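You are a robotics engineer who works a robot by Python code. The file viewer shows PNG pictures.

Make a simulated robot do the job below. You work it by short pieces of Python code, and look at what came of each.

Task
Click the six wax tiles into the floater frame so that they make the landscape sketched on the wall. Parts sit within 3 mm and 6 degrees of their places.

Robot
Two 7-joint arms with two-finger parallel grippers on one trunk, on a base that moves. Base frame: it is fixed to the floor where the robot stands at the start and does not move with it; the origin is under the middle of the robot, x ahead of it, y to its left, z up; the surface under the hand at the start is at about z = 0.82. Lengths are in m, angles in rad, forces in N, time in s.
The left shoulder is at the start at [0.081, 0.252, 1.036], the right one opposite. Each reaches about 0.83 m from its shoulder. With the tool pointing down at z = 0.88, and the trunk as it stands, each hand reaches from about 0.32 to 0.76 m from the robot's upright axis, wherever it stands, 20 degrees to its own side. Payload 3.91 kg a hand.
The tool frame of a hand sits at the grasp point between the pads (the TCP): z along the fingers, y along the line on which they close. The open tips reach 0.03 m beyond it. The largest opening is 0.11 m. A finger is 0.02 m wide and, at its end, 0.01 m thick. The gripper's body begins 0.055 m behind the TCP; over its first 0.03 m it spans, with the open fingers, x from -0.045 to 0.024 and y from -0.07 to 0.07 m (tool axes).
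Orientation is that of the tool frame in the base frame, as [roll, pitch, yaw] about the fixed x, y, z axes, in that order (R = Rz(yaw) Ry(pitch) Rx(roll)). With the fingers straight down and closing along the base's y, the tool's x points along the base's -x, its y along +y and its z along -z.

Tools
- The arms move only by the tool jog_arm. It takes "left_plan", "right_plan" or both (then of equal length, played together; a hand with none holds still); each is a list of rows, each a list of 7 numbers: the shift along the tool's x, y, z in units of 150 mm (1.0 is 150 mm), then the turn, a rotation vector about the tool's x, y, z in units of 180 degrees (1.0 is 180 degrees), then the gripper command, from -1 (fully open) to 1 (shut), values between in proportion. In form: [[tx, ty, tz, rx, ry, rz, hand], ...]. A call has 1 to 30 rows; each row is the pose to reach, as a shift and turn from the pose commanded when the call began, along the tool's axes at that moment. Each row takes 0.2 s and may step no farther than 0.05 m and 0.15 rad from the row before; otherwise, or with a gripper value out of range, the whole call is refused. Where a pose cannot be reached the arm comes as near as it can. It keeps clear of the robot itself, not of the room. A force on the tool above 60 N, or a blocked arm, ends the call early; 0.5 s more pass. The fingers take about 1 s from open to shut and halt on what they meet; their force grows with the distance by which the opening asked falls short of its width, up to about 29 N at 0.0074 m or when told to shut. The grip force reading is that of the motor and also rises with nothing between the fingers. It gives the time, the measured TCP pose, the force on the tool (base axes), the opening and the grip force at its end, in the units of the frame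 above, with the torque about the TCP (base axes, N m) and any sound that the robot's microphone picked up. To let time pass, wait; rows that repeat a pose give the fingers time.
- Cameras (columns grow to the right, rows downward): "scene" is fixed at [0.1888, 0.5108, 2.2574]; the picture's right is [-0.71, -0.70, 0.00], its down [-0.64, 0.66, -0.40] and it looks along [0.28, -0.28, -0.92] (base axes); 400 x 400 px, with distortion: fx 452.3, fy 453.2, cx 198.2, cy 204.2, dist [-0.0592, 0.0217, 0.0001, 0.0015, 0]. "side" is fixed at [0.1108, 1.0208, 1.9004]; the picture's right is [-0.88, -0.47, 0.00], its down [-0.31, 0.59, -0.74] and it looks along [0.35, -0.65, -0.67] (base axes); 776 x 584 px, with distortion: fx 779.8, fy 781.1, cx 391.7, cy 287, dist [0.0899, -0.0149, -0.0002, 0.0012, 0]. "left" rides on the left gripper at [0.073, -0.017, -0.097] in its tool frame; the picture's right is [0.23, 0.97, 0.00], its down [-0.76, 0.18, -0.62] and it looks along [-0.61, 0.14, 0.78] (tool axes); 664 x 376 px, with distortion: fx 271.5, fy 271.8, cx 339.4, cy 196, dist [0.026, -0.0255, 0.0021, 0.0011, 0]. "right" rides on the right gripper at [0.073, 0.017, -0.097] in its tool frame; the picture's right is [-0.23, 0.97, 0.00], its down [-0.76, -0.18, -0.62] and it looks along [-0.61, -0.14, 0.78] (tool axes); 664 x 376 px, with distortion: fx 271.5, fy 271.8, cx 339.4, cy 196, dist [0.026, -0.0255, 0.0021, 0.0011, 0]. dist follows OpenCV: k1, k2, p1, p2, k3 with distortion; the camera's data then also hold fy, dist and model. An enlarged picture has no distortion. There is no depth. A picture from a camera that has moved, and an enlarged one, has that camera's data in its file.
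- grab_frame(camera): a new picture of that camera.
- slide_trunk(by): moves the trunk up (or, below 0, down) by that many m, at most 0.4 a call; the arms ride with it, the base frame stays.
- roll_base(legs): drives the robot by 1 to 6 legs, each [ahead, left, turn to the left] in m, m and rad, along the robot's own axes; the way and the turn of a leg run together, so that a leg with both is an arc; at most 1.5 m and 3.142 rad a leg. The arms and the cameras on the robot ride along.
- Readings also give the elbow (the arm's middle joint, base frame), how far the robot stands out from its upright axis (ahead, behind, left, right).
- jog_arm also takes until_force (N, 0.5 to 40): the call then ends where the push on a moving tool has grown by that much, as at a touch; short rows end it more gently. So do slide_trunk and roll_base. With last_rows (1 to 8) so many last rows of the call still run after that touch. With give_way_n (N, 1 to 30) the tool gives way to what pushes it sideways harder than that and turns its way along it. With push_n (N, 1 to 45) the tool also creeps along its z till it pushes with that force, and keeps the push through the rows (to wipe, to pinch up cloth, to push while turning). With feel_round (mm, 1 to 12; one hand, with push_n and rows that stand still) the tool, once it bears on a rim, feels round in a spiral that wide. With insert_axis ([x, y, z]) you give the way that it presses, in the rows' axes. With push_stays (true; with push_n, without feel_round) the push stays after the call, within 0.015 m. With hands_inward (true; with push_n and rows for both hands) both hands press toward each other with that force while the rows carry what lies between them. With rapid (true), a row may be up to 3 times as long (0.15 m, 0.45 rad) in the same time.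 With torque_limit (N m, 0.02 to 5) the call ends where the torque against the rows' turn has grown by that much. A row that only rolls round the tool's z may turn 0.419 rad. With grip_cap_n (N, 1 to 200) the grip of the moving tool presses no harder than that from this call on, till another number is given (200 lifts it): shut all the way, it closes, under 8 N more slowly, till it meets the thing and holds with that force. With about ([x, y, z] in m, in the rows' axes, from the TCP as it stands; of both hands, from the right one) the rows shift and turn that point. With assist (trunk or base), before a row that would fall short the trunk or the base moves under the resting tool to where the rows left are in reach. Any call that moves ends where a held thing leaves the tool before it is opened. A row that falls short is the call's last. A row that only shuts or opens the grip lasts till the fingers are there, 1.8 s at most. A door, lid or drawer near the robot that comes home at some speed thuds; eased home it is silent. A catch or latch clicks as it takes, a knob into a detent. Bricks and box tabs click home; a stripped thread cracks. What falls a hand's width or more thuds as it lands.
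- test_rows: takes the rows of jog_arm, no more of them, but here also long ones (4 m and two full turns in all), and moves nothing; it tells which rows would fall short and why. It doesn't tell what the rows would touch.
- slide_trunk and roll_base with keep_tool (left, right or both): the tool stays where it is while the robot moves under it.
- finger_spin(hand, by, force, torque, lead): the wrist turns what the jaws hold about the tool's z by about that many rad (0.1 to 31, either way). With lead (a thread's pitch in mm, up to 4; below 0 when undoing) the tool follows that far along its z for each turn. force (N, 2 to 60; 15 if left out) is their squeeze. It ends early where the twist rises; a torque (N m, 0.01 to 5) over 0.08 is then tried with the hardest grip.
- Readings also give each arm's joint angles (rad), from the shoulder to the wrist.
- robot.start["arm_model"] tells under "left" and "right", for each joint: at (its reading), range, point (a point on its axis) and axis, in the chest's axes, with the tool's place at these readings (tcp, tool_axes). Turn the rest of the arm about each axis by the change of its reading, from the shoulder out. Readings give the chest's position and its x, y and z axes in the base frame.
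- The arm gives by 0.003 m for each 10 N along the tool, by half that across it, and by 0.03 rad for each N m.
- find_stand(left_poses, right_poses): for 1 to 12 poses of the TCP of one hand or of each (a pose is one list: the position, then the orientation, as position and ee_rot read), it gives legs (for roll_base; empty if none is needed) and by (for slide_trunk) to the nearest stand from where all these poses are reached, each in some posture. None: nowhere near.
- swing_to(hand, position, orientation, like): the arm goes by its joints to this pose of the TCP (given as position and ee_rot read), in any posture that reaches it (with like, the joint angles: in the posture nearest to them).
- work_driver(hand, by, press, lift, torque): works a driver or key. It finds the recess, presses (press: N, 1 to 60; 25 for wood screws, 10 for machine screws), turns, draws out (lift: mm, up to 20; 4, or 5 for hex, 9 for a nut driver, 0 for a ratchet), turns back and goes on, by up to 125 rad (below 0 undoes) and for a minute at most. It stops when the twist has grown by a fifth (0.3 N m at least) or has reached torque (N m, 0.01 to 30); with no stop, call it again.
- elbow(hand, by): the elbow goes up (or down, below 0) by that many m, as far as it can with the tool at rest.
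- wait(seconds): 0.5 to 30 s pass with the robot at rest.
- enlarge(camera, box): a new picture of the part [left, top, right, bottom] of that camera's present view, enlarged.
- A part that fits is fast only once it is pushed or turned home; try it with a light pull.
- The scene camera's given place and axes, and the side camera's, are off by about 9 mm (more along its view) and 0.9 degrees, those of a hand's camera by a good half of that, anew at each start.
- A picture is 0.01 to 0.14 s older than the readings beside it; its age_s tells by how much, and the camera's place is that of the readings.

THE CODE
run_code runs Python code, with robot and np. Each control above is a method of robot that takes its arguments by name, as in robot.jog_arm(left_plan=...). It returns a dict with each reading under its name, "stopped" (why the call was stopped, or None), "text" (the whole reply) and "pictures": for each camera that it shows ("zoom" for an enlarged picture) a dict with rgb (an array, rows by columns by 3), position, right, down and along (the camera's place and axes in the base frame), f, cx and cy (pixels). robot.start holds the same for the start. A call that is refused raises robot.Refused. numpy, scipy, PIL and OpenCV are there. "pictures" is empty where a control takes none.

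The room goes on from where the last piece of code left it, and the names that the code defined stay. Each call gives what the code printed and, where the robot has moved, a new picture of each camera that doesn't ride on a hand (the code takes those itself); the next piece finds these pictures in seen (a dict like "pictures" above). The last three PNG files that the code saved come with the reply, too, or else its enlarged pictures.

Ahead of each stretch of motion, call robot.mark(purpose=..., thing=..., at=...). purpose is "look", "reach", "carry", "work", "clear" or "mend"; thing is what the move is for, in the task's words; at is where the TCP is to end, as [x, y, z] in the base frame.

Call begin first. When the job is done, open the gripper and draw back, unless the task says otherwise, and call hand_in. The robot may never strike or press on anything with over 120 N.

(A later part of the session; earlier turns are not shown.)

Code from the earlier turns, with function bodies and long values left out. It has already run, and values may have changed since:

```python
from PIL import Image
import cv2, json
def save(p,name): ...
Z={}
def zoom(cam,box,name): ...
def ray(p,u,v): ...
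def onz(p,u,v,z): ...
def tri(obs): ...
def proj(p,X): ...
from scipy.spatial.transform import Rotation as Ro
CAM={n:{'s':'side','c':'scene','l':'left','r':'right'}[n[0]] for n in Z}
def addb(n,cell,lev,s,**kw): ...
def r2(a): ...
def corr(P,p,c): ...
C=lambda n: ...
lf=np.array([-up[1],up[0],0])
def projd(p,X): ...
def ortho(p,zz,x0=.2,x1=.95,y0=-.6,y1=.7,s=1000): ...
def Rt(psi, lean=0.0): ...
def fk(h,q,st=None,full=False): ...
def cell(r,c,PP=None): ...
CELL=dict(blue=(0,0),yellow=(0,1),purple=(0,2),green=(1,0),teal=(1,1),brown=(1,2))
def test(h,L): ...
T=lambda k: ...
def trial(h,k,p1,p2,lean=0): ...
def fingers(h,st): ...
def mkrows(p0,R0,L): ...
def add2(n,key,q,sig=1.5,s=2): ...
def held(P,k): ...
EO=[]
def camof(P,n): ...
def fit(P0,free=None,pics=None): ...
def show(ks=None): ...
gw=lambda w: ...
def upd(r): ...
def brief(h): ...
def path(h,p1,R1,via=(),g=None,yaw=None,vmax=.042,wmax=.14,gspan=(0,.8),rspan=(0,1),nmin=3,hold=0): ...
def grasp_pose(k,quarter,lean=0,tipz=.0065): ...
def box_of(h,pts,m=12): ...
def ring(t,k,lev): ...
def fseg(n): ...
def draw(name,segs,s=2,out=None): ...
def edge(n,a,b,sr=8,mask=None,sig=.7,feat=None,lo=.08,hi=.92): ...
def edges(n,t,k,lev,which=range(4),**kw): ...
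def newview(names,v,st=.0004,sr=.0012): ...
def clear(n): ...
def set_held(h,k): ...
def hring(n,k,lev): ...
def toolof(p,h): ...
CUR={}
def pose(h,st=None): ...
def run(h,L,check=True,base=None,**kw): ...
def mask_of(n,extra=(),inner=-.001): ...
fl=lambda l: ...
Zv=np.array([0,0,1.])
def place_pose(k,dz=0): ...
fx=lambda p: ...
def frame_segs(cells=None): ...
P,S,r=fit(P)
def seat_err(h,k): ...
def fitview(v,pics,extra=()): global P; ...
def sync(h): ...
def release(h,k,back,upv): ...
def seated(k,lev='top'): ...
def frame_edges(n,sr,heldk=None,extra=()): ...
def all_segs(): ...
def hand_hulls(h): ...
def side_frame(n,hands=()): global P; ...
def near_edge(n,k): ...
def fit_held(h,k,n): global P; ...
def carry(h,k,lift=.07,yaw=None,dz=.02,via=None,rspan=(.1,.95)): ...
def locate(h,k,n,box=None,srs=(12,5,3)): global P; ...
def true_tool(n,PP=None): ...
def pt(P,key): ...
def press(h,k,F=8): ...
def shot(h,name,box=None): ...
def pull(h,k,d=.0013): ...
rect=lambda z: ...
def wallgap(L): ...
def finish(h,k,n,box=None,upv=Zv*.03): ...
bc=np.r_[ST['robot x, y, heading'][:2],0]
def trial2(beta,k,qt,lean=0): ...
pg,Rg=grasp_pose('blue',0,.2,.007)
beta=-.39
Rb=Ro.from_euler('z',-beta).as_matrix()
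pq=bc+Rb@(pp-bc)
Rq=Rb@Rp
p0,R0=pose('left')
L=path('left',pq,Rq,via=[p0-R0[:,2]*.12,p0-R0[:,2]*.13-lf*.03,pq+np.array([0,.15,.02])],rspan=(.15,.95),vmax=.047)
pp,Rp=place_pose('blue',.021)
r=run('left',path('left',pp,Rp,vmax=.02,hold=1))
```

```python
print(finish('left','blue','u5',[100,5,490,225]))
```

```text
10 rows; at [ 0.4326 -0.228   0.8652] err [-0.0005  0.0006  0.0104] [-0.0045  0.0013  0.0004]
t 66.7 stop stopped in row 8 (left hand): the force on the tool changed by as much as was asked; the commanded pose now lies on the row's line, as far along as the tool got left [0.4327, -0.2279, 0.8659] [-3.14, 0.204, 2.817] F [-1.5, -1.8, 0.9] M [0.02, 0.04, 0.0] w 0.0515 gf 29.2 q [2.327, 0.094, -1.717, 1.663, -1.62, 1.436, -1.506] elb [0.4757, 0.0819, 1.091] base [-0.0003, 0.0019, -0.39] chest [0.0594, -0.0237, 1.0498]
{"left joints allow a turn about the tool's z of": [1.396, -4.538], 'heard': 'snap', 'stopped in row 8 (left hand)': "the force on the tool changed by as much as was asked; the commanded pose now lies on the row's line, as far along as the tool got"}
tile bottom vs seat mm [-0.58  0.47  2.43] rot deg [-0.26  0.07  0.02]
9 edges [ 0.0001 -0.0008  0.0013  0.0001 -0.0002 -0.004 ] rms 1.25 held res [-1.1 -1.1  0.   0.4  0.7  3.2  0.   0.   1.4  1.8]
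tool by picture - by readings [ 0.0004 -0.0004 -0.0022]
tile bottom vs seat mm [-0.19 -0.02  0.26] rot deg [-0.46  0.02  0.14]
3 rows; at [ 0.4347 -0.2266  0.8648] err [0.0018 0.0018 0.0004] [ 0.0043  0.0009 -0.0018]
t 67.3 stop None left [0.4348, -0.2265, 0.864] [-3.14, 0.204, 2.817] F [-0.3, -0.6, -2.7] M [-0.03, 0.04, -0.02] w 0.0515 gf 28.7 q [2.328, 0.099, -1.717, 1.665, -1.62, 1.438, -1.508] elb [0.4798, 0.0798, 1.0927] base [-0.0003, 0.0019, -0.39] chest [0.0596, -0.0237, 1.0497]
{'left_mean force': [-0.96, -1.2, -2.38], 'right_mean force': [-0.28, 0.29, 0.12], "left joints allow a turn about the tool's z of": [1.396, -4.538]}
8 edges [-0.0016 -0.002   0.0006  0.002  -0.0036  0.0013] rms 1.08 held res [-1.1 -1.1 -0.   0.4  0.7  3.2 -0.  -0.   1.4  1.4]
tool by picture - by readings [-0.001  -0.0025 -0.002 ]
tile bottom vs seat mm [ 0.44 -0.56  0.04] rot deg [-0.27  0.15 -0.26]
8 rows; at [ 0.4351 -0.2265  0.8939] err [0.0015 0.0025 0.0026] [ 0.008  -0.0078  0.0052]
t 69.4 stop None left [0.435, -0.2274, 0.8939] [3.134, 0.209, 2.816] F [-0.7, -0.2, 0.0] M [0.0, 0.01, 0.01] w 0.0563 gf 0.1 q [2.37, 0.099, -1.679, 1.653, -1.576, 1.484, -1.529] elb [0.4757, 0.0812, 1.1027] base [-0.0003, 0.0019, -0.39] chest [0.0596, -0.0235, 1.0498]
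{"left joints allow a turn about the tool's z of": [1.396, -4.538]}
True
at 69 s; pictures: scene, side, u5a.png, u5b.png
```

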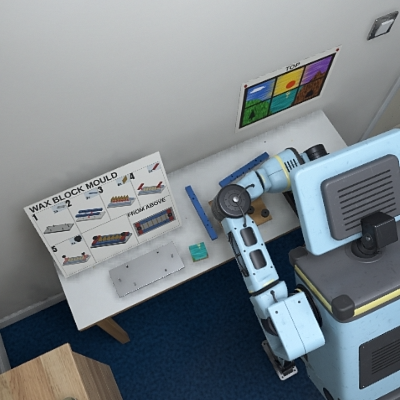

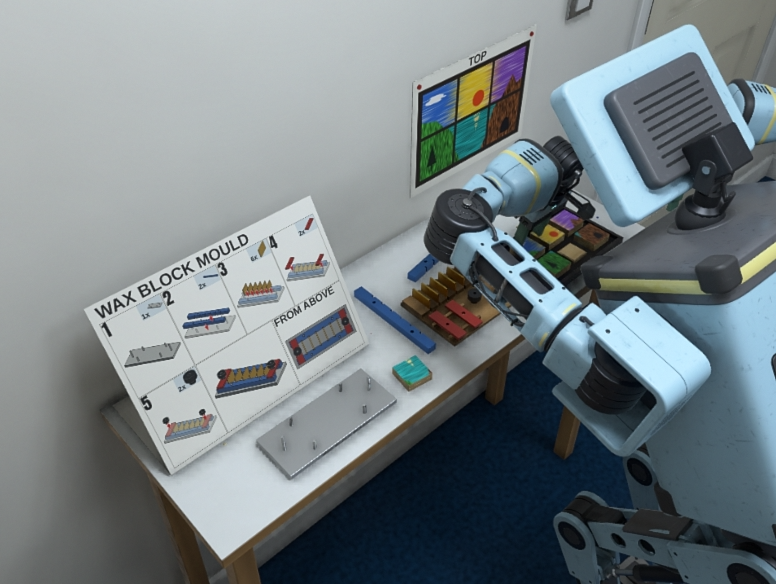

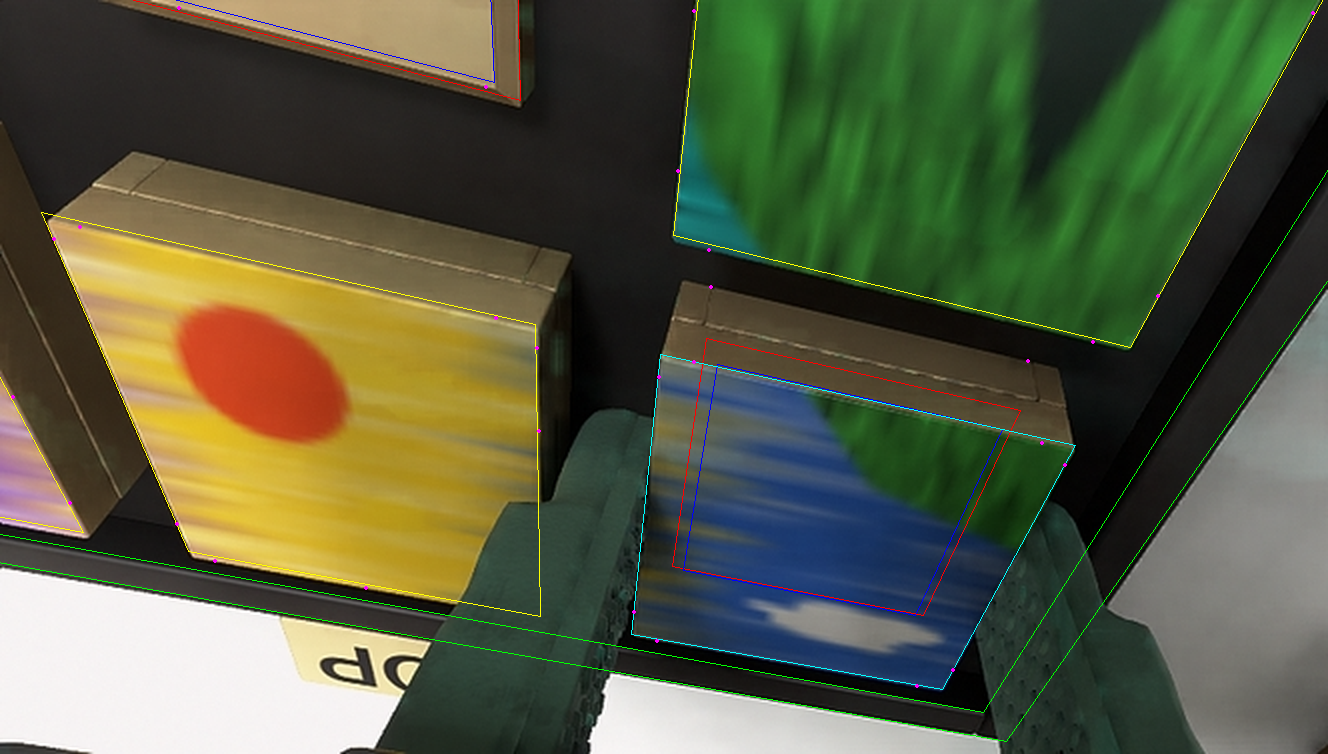

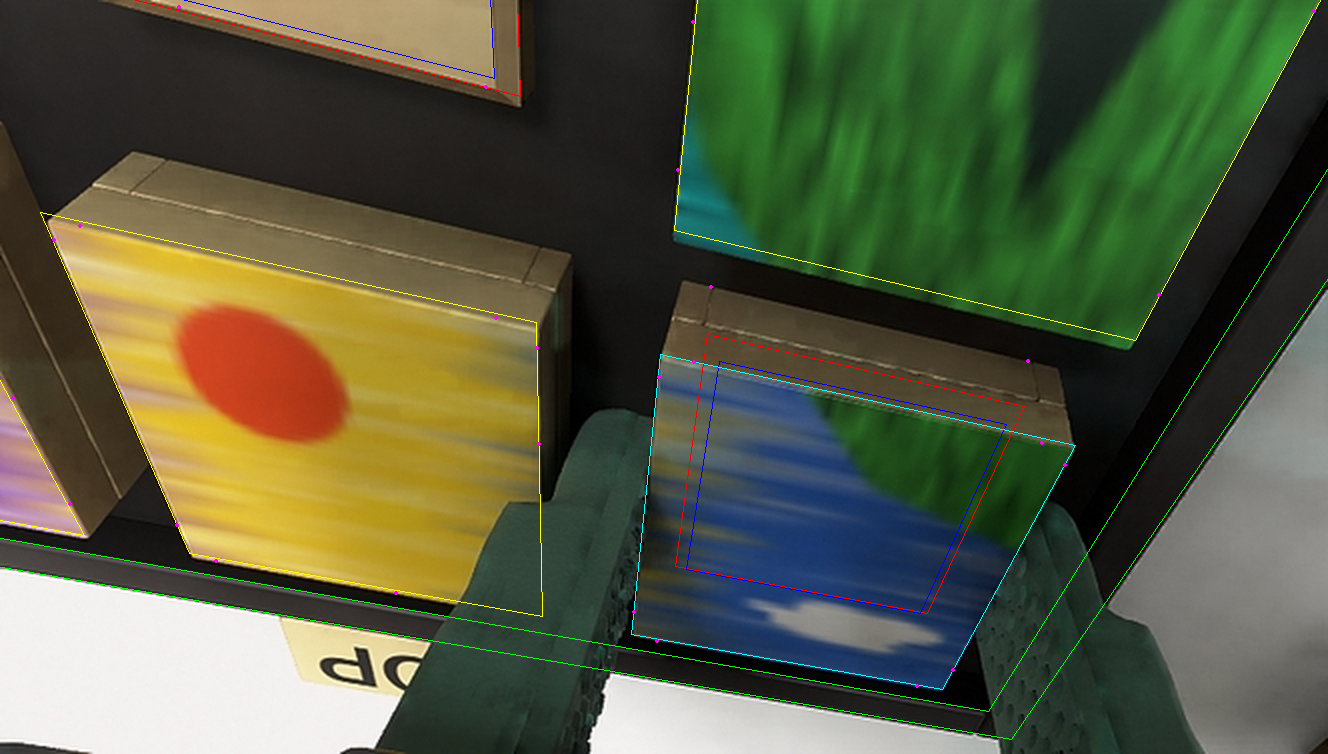

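```python
trial('left','teal',P['teala'],P['fa'])
pg,Rg=grasp_pose('teal',0,0,.0075);p0,R0=pose('left')
L=path('left',pg,Rg,via=[p0+Zv*.06+(pg-p0)*.12,pg+Zv*.10-(pg-p0)*.2,pg+Zv*.08,pg+Zv*.05],g=gw(.07),rspan=(-.0001,.7),gspan=(0,.7),vmax=.04,hold=1)+[(pg,Rg,1.)]*2
print(np.array([l[0] for l in L]))
robot.mark(purpose='reach',thing='teal wax tile',at=fx(pg))
r=run('left',L)
set_held('left','teal');fit_held('left','teal','t1');side_frame('s16')
```

```text
left teal -0.49 -0.33 0 => every row is in reach
[[ 0.4371 -0.2145  0.9036]
 [ 0.4418 -0.1866  0.9164]
 [ 0.448  -0.1495  0.9269]
 [ 0.4543 -0.1117  0.934 ]
 [ 0.4607 -0.0736  0.9389]
 [ 0.4671 -0.0353  0.9419]
 [ 0.4735  0.0032  0.9432]
 [ 0.4799  0.0416  0.9426]
 [ 0.4863  0.08    0.9396]
 [ 0.4927  0.1178  0.9331]
 [ 0.4987  0.1538  0.9197]
 [ 0.5026  0.1772  0.893 ]
 [ 0.5032  0.1808  0.869 ]
 [ 0.5032  0.1809  0.8568]
 [ 0.5032  0.1809  0.8568]
 [ 0.5032  0.1809  0.8568]
 [ 0.5032  0.1809  0.8568]]
17 rows; at [0.5029 0.18   0.8581] err [-0.0003 -0.0009  0.0013] [-0.0011  0.0049  0.0039]
t 73.6 stop None left [0.5033, 0.1801, 0.8581] [-3.138, -0.004, 2.659] F [-0.4, 0.3, 0.2] M [-0.02, 0.03, 0.02] w 0.051 gf 28.8 q [2.279, 1.367, -1.679, 2.234, -1.538, 1.566, -2.372] elb [0.3815, 0.4597, 1.0503] base [-0.0003, 0.0019, -0.39] chest [0.0587, -0.0244, 1.051]
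{'left_mean force': [-0.04, 0.01, -0.24], 'right_mean force': [0.1, 0.12, -0.17], "left joints allow a turn about the tool's z of": [0.524, -5.236]}
held nominal [0.     0.001  0.0212]
held [ 0.0004 -0.0001  0.021  -0.0015  0.001  -0.0014] 5 rms 0.16
frame 23 edges [ 0.3845 -0.2799 -0.3272] rms 0.38
at 74 s; pictures: scene, side, t1.png, s16.png
```

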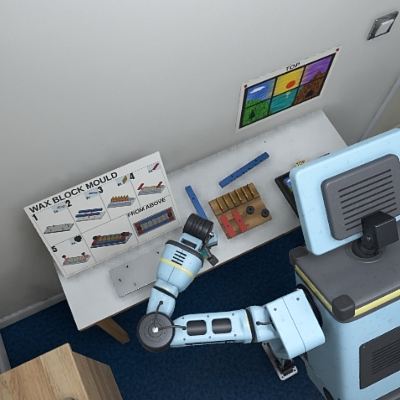

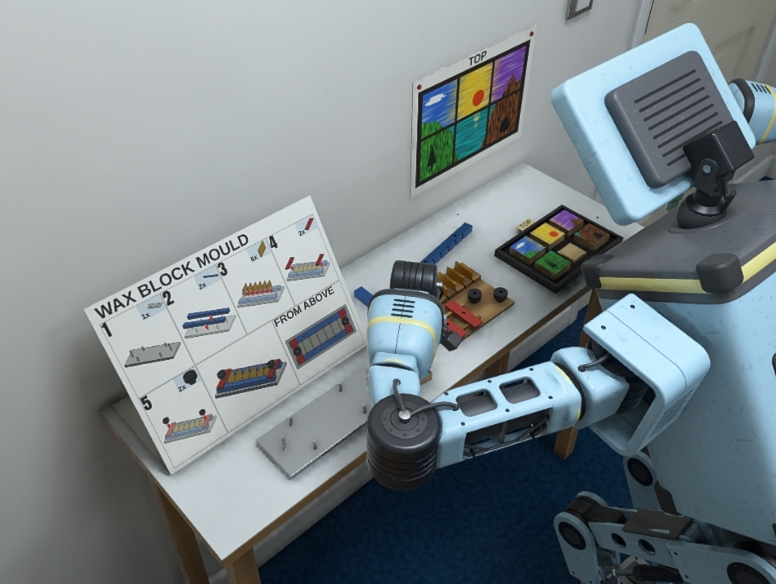

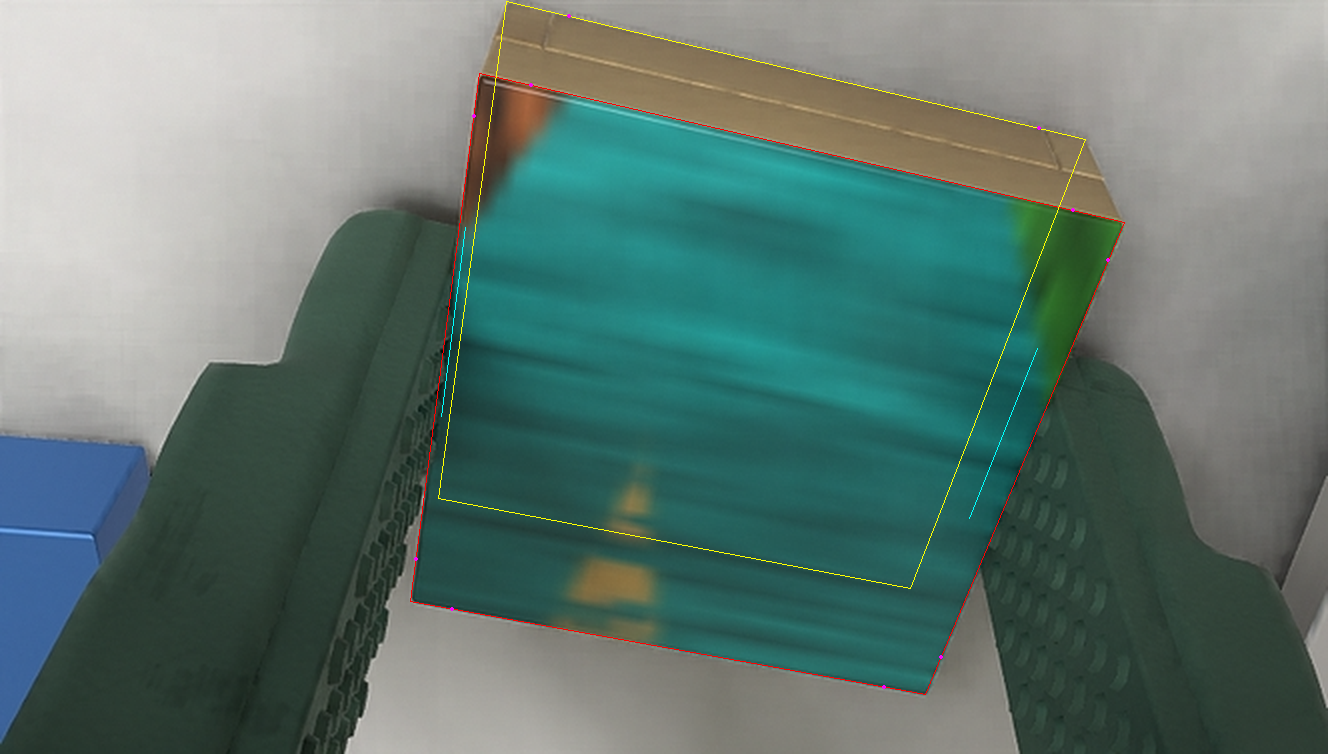

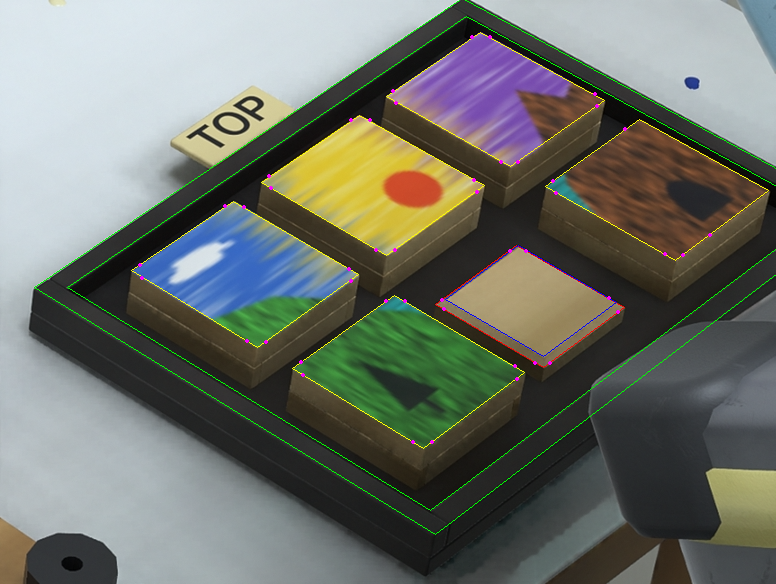

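```python
p0,R0=pose('left');pp,Rp=place_pose('teal',.024)
r=carry('left','teal',dz=.024,via=[p0+Zv*.10,p0+Zv*.10,pp+Zv*.06,pp+Zv*.045]);e=locate('left','teal','t2',[120,30,560,280])
```

```text
16 rows; at [ 0.3518 -0.2695  0.8894] err [-0.0018 -0.0003 -0.0016] [-0.0009 -0.0031 -0.0035]
t 77.2 stop None left [0.3515, -0.2694, 0.8902] [-3.137, 0.0, 2.814] F [-0.5, -0.2, 0.3] M [0.01, -0.01, 0.01] w 0.051 gf 29.0 q [2.367, -0.094, -1.66, 1.515, -1.358, 1.471, -1.492] elb [0.4439, 0.0257, 1.1009] base [-0.0003, 0.0019, -0.39] chest [0.06, -0.0246, 1.047]
{"left joints allow a turn about the tool's z of": [1.396, -3.84]}
12 edges [ 0.0001 -0.0018 -0.0006  0.0017 -0.0015 -0.001 ] rms 0.43 held res [-0.4 -0.4 -0.4 -1.1  0.7  0.7 -0.  -0.  -0.7 -1.1]
tool by picture - by readings [-0.0012  0.0001 -0.0006]
tile bottom vs seat mm [-3.02 -0.39 21.73] rot deg [-0.14 -0.08 -0.3 ]
at 77 s; pictures: scene, side, t2.png
```

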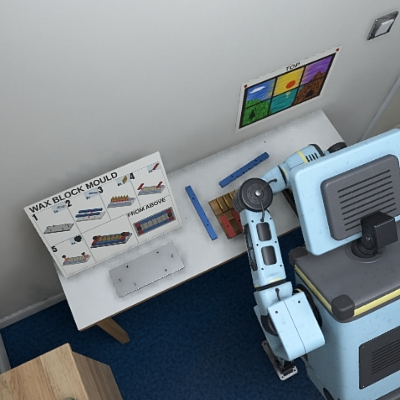

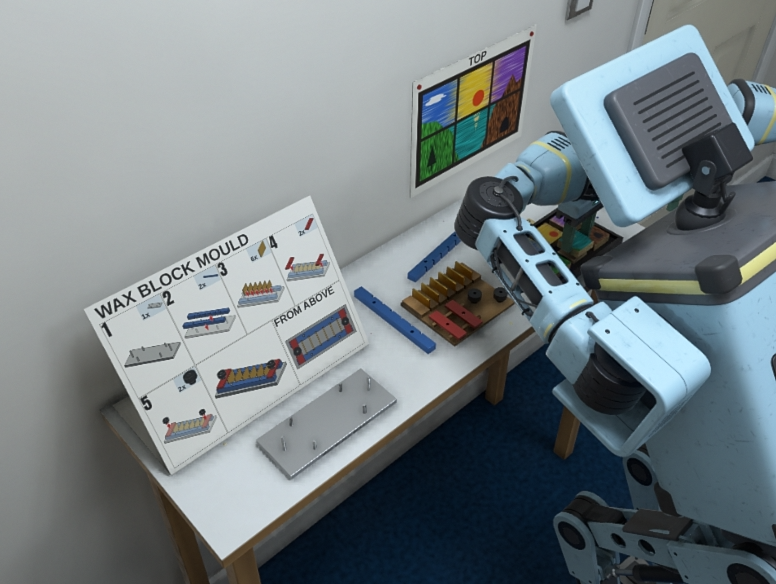

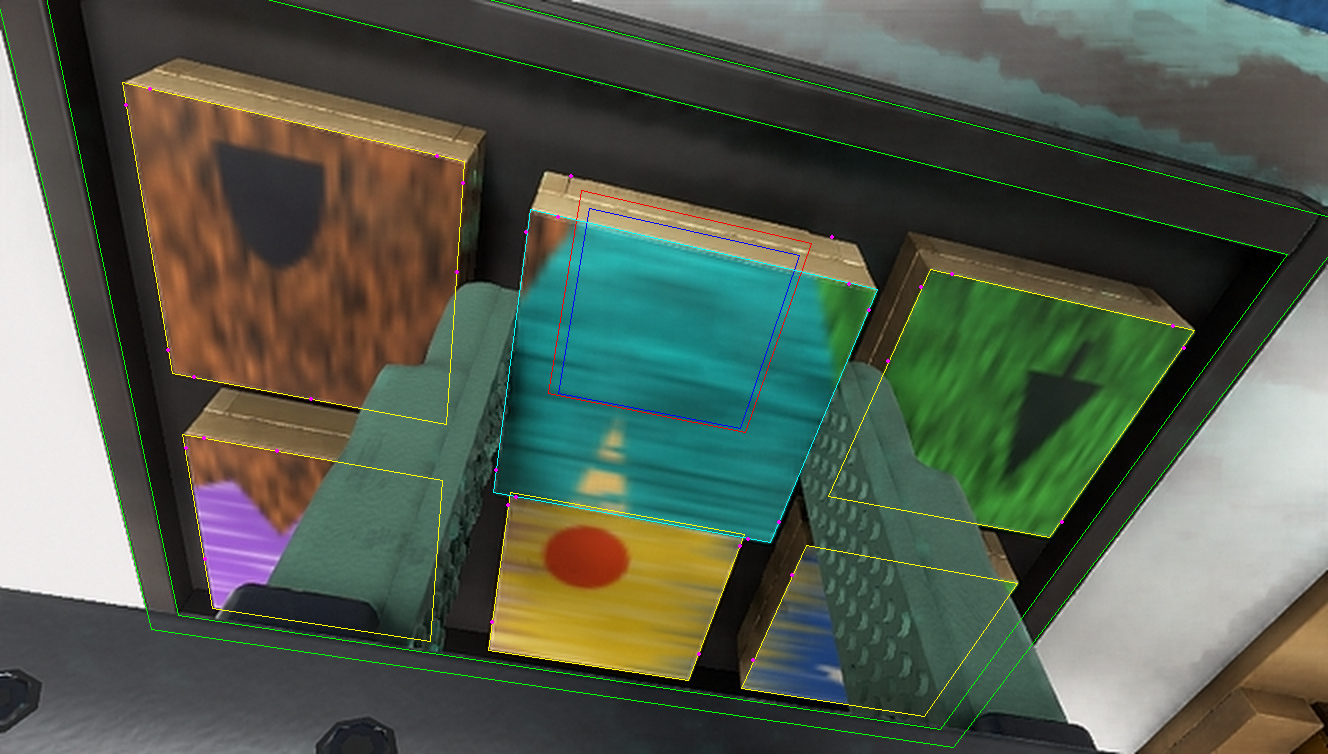

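```python
CUR['left']=(CUR['left'][0]+np.array([.001,0,0]),CUR['left'][1])
print(finish('left','teal','t3',[120,30,560,280]))
```

```text
10 rows; at [ 0.354  -0.2691  0.8684] err [0.0004 0.0001 0.0094] [0.0012 0.0012 0.0023]
t 79.7 stop stopped in row 9 (left hand): the force on the tool changed by as much as was asked; the commanded pose now lies on the row's line, as far along as the tool got left [0.3538, -0.269, 0.869] [-3.137, -0.006, 2.819] F [0.2, -0.4, 0.6] M [-0.02, 0.01, -0.02] w 0.051 gf 29.0 q [2.33, -0.094, -1.686, 1.513, -1.388, 1.447, -1.491] elb [0.4467, 0.028, 1.0898] base [-0.0003, 0.0019, -0.39] chest [0.06, -0.0246, 1.047]
{"left joints allow a turn about the tool's z of": [1.396, -4.014], 'heard': 'snap', 'stopped in row 9 (left hand)': "the force on the tool changed by as much as was asked; the commanded pose now lies on the row's line, as far along as the tool got"}
tile bottom vs seat mm [0.3  0.11 1.41] rot deg [0.07 0.07 0.13]
12 edges [-0.0003 -0.0014  0.0011  0.0009 -0.0018 -0.0003] rms 0.37 held res [-0.4 -0.4 -0.4 -1.1  0.7  0.7  0.   0.  -0.  -0. ]
tool by picture - by readings [-0.0005 -0.     -0.0012]
tile bottom vs seat mm [-0.19  0.05  0.18] rot deg [-0.01  0.03  0.09]
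3 rows; at [ 0.3535 -0.2686  0.8682] err [ 0.      0.0005 -0.0003] [ 0.0016  0.0007 -0.0001]
t 80.3 stop None left [0.3535, -0.2686, 0.869] [-3.137, -0.006, 2.819] F [1.2, -0.9, -3.6] M [-0.05, 0.06, -0.02] w 0.051 gf 28.4 q [2.33, -0.093, -1.686, 1.518, -1.388, 1.447, -1.489] elb [0.4502, 0.0242, 1.0883] base [-0.0003, 0.0019, -0.39] chest [0.0602, -0.0248, 1.0469]
{'left_mean force': [0.7, -0.97, -2.46], 'right_mean force': [-0.32, 0.39, -0.41], "left joints allow a turn about the tool's z of": [1.396, -4.014]}
12 edges [-0.0006 -0.0011  0.0012  0.0007 -0.0018 -0.001 ] rms 0.37 held res [-0.4 -0.4 -0.4 -1.1  0.7  0.7 -0.  -0.  -0.  -0. ]
tool by picture - by readings [-0.0001 -0.0005 -0.001 ]
tile bottom vs seat mm [-0.18  0.06  0.19] rot deg [-0.06 -0.    0.08]
8 rows; at [ 0.3532 -0.2684  0.8978] err [-0.0003  0.0007  0.0021] [0.0015 0.0029 0.0007]
t 82.5 stop None left [0.3527, -0.2685, 0.8989] [-3.137, -0.006, 2.819] F [0.7, 0.4, 0.1] M [-0.01, -0.03, 0.06] w 0.0561 gf 0.2 q [2.37, -0.089, -1.641, 1.506, -1.349, 1.492, -1.497] elb [0.443, 0.0248, 1.1037] base [-0.0003, 0.0019, -0.39] chest [0.06, -0.0246, 1.047]
{"left joints allow a turn about the tool's z of": [1.396, -4.189]}
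True
at 83 s; pictures: scene, side, t3a.png, t3b.png
```

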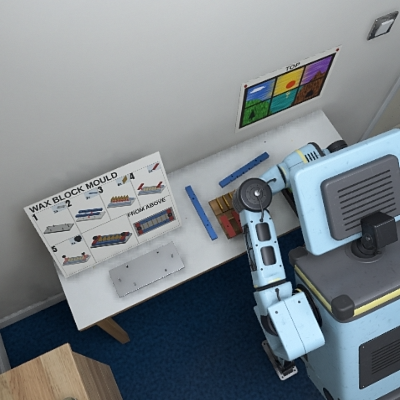

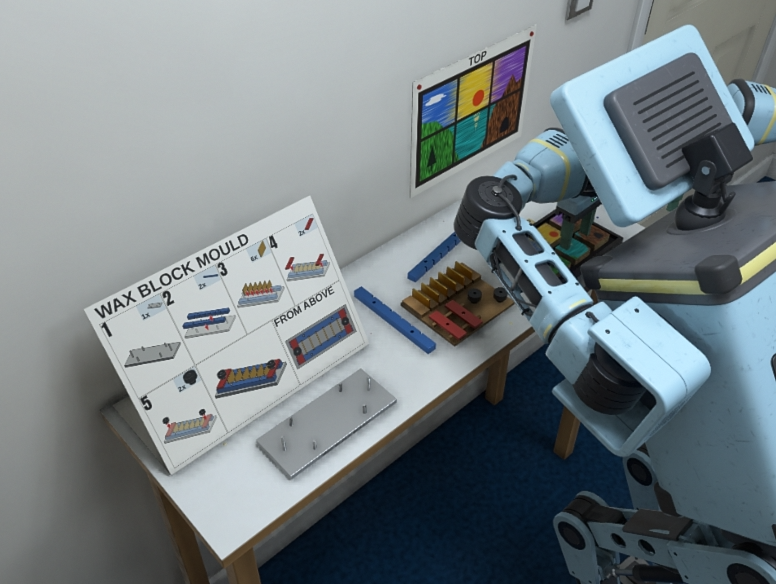

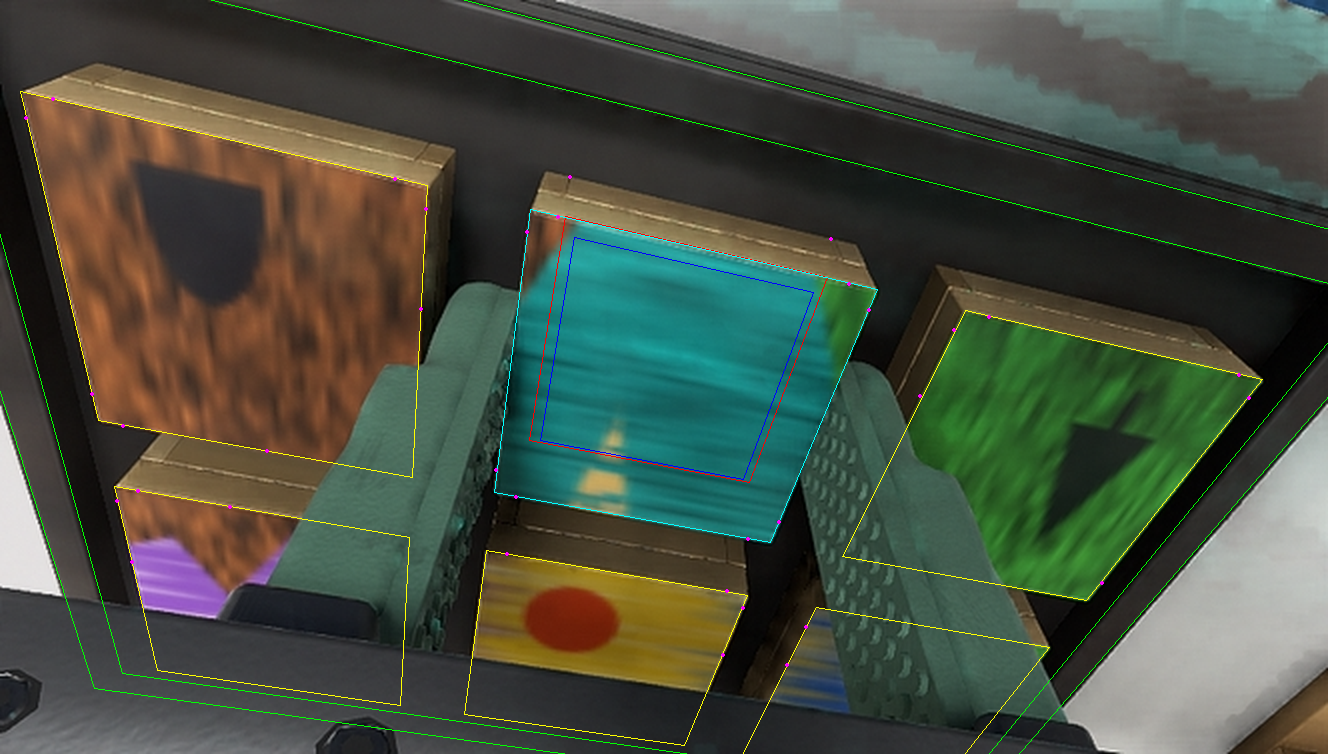

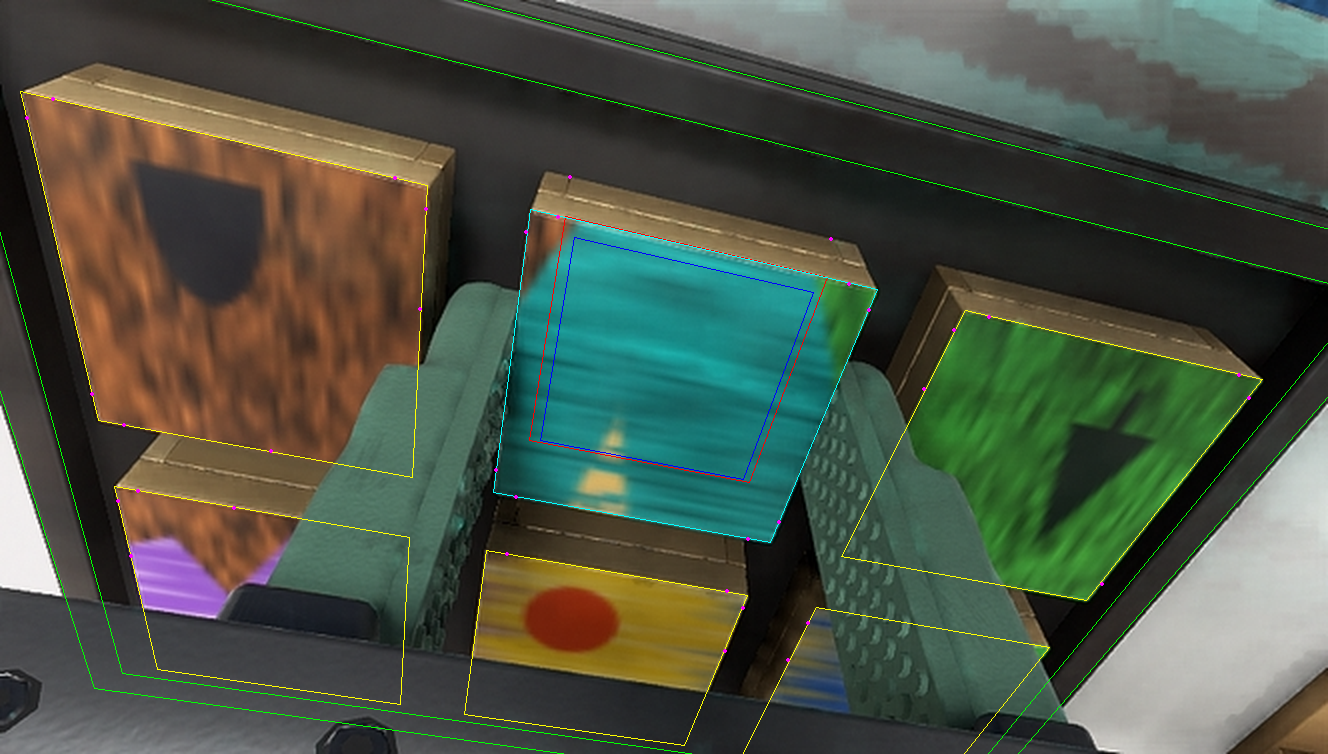

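```python
p0,R0=pose('left');pe=np.array([.49,.13,1.0])
L=path('left',pe,R0,via=[p0+Zv*.08+lf*.03],g=-1.,gspan=(.1,.7),vmax=.047)
rows=mkrows(p0,R0,L);rr=[[0,0,0,0,0,0,r_[6]] for r_ in rows]
print(robot.test_rows(left_plan=rows,right_plan=rr)['text'])
robot.mark(purpose='clear',thing='floater frame',at=fx(pe))
r=upd(robot.jog_arm(left_plan=rows,right_plan=rr));brief('left');brief('right');print(r.get('heard'))
side_frame('s17')
for k in CELL:
    d=[]
    for n,a,b,uv,s in EO:
        if n=='s17' and a[1]==k:
            A,B=pt(P,a),pt(P,b);c=camof(P,n);t=(B-A)/np.linalg.norm(B-A)
            d+=[np.cross(t,onz(c,u,v,A[2])-A)[2]*1000 for u,v in uv]
    print(k,'edge offsets mm',np.round(d,2))
def rectify(p,cs,w=600,h=420):
    M=cv2.getPerspectiveTransform(np.float32(cs),np.float32([[40,60],[w-40,60],[w-40,h-15],[40,h-15]]));return cv2.warpPerspective(p['rgb'],M,(w,h))
zoom('side',[480,190,635,305],'s18');CAM['s18']='side';zoom('side',[400,15,560,205],'s19');CAM['s19']='side'
a=rectify(Z['s18'],proj(camof(P,'s18'),np.array(ring('rim',None,'ot')[:4])+Zv*.008))
X=[tri([(corr(P,Z['s_sketch'],'side'),*u),(corr(P,Z['c_sketch'],'scene'),*v)])[0] for u,v in [((175,264),(52,206)),((560,84),(370,76)),((520,399),(312,227))]];X.append(X[0]+X[2]-X[1])
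b=rectify(Z['s19'],proj(camof(P,'s19'),np.array(X)))
Image.fromarray(np.hstack([b,a])).save('cmp.png');draw('s17',all_segs(),s=1);save(Z['s18'],'s18.png')
```

```text
every row is in reach
t 85.3 stop None left [0.4888, 0.1299, 0.9995] [-3.133, -0.006, 2.818] F [0.3, -0.9, -0.5] M [0.03, 0.02, -0.02] w 0.1102 gf 0.0 q [2.499, 1.152, -1.452, 2.135, -1.203, 1.848, -2.033] elb [0.4217, 0.4158, 1.0968] base [-0.0003, 0.0019, -0.39] chest [0.0601, -0.0245, 1.0467]
t 85.3 stop None right [0.2276, -0.4764, 0.9031] [-3.137, 0.011, -2.286] F [-0.5, 0.1, 0.1] M [-0.03, -0.01, 0.03] w 0.1099 gf 0.0 q [2.4, 1.379, -1.634, 2.248, -1.426, 1.663, 2.775] elb [-0.056, -0.5958, 1.0594] base [-0.0003, 0.0019, -0.39] chest [0.0601, -0.0245, 1.0467]
None
frame 23 edges [ 0.3843 -0.2795 -0.3282] rms 0.49
blue edge offsets mm [0.26 0.36 0.29 0.28 0.13 0.13 0.17 0.17]
yellow edge offsets mm [0.27 0.27 0.3  0.29 0.13 0.13 0.07 0.06]
purple edge offsets mm [ 0.27  0.28  0.44  0.31  0.03  0.03  0.07 -0.06]
green edge offsets mm [ 0.16  0.16 -0.3  -0.3   0.12  0.21  0.72  0.62]
teal edge offsets mm [ 0.16  0.26  0.29  0.4   0.12  0.12 -0.16  0.07]
brown edge offsets mm [ 0.16  0.17  0.12  0.12 -0.4  -0.41]
at 85 s; pictures: scene, side, cmp.png, s17.png, s18.png
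```

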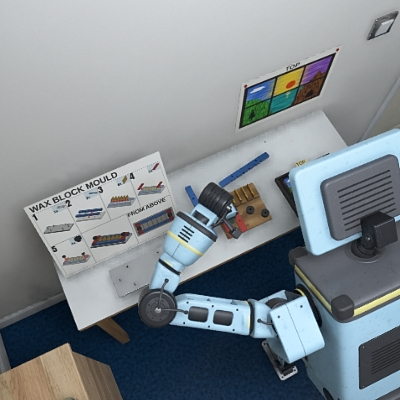

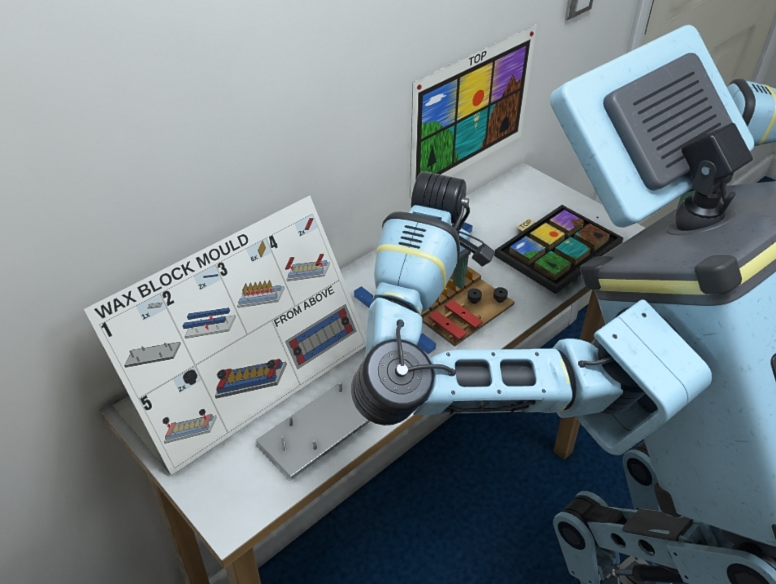

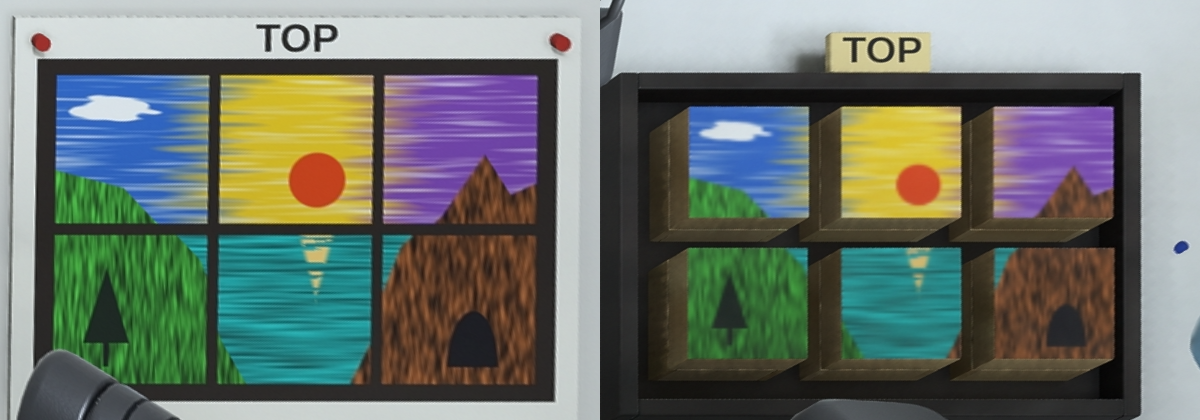

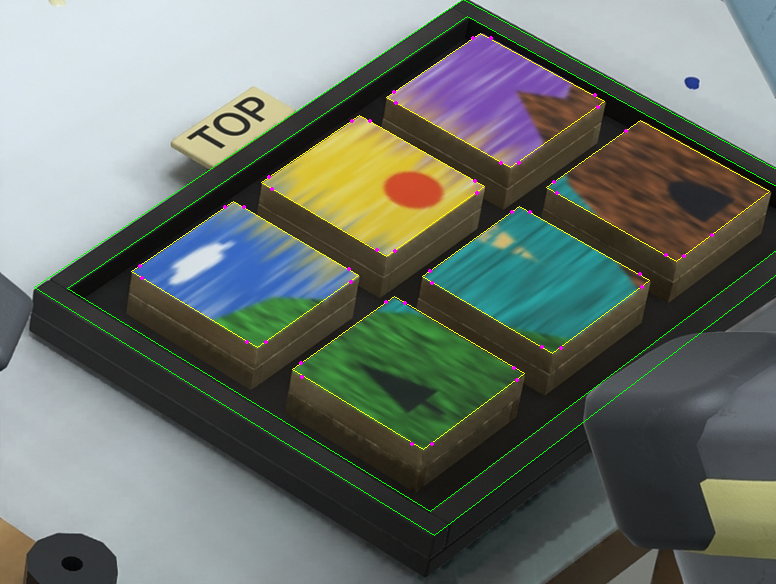

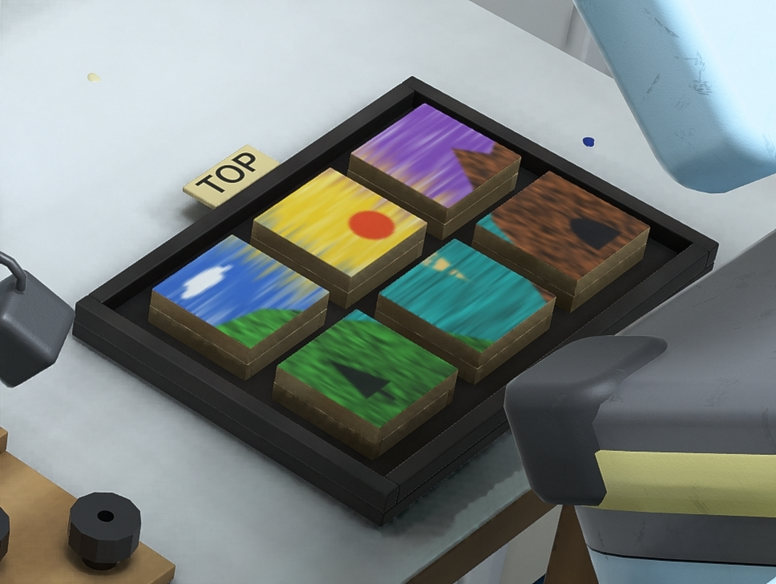

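Request:
hand_in()

```text
Handed in.
```

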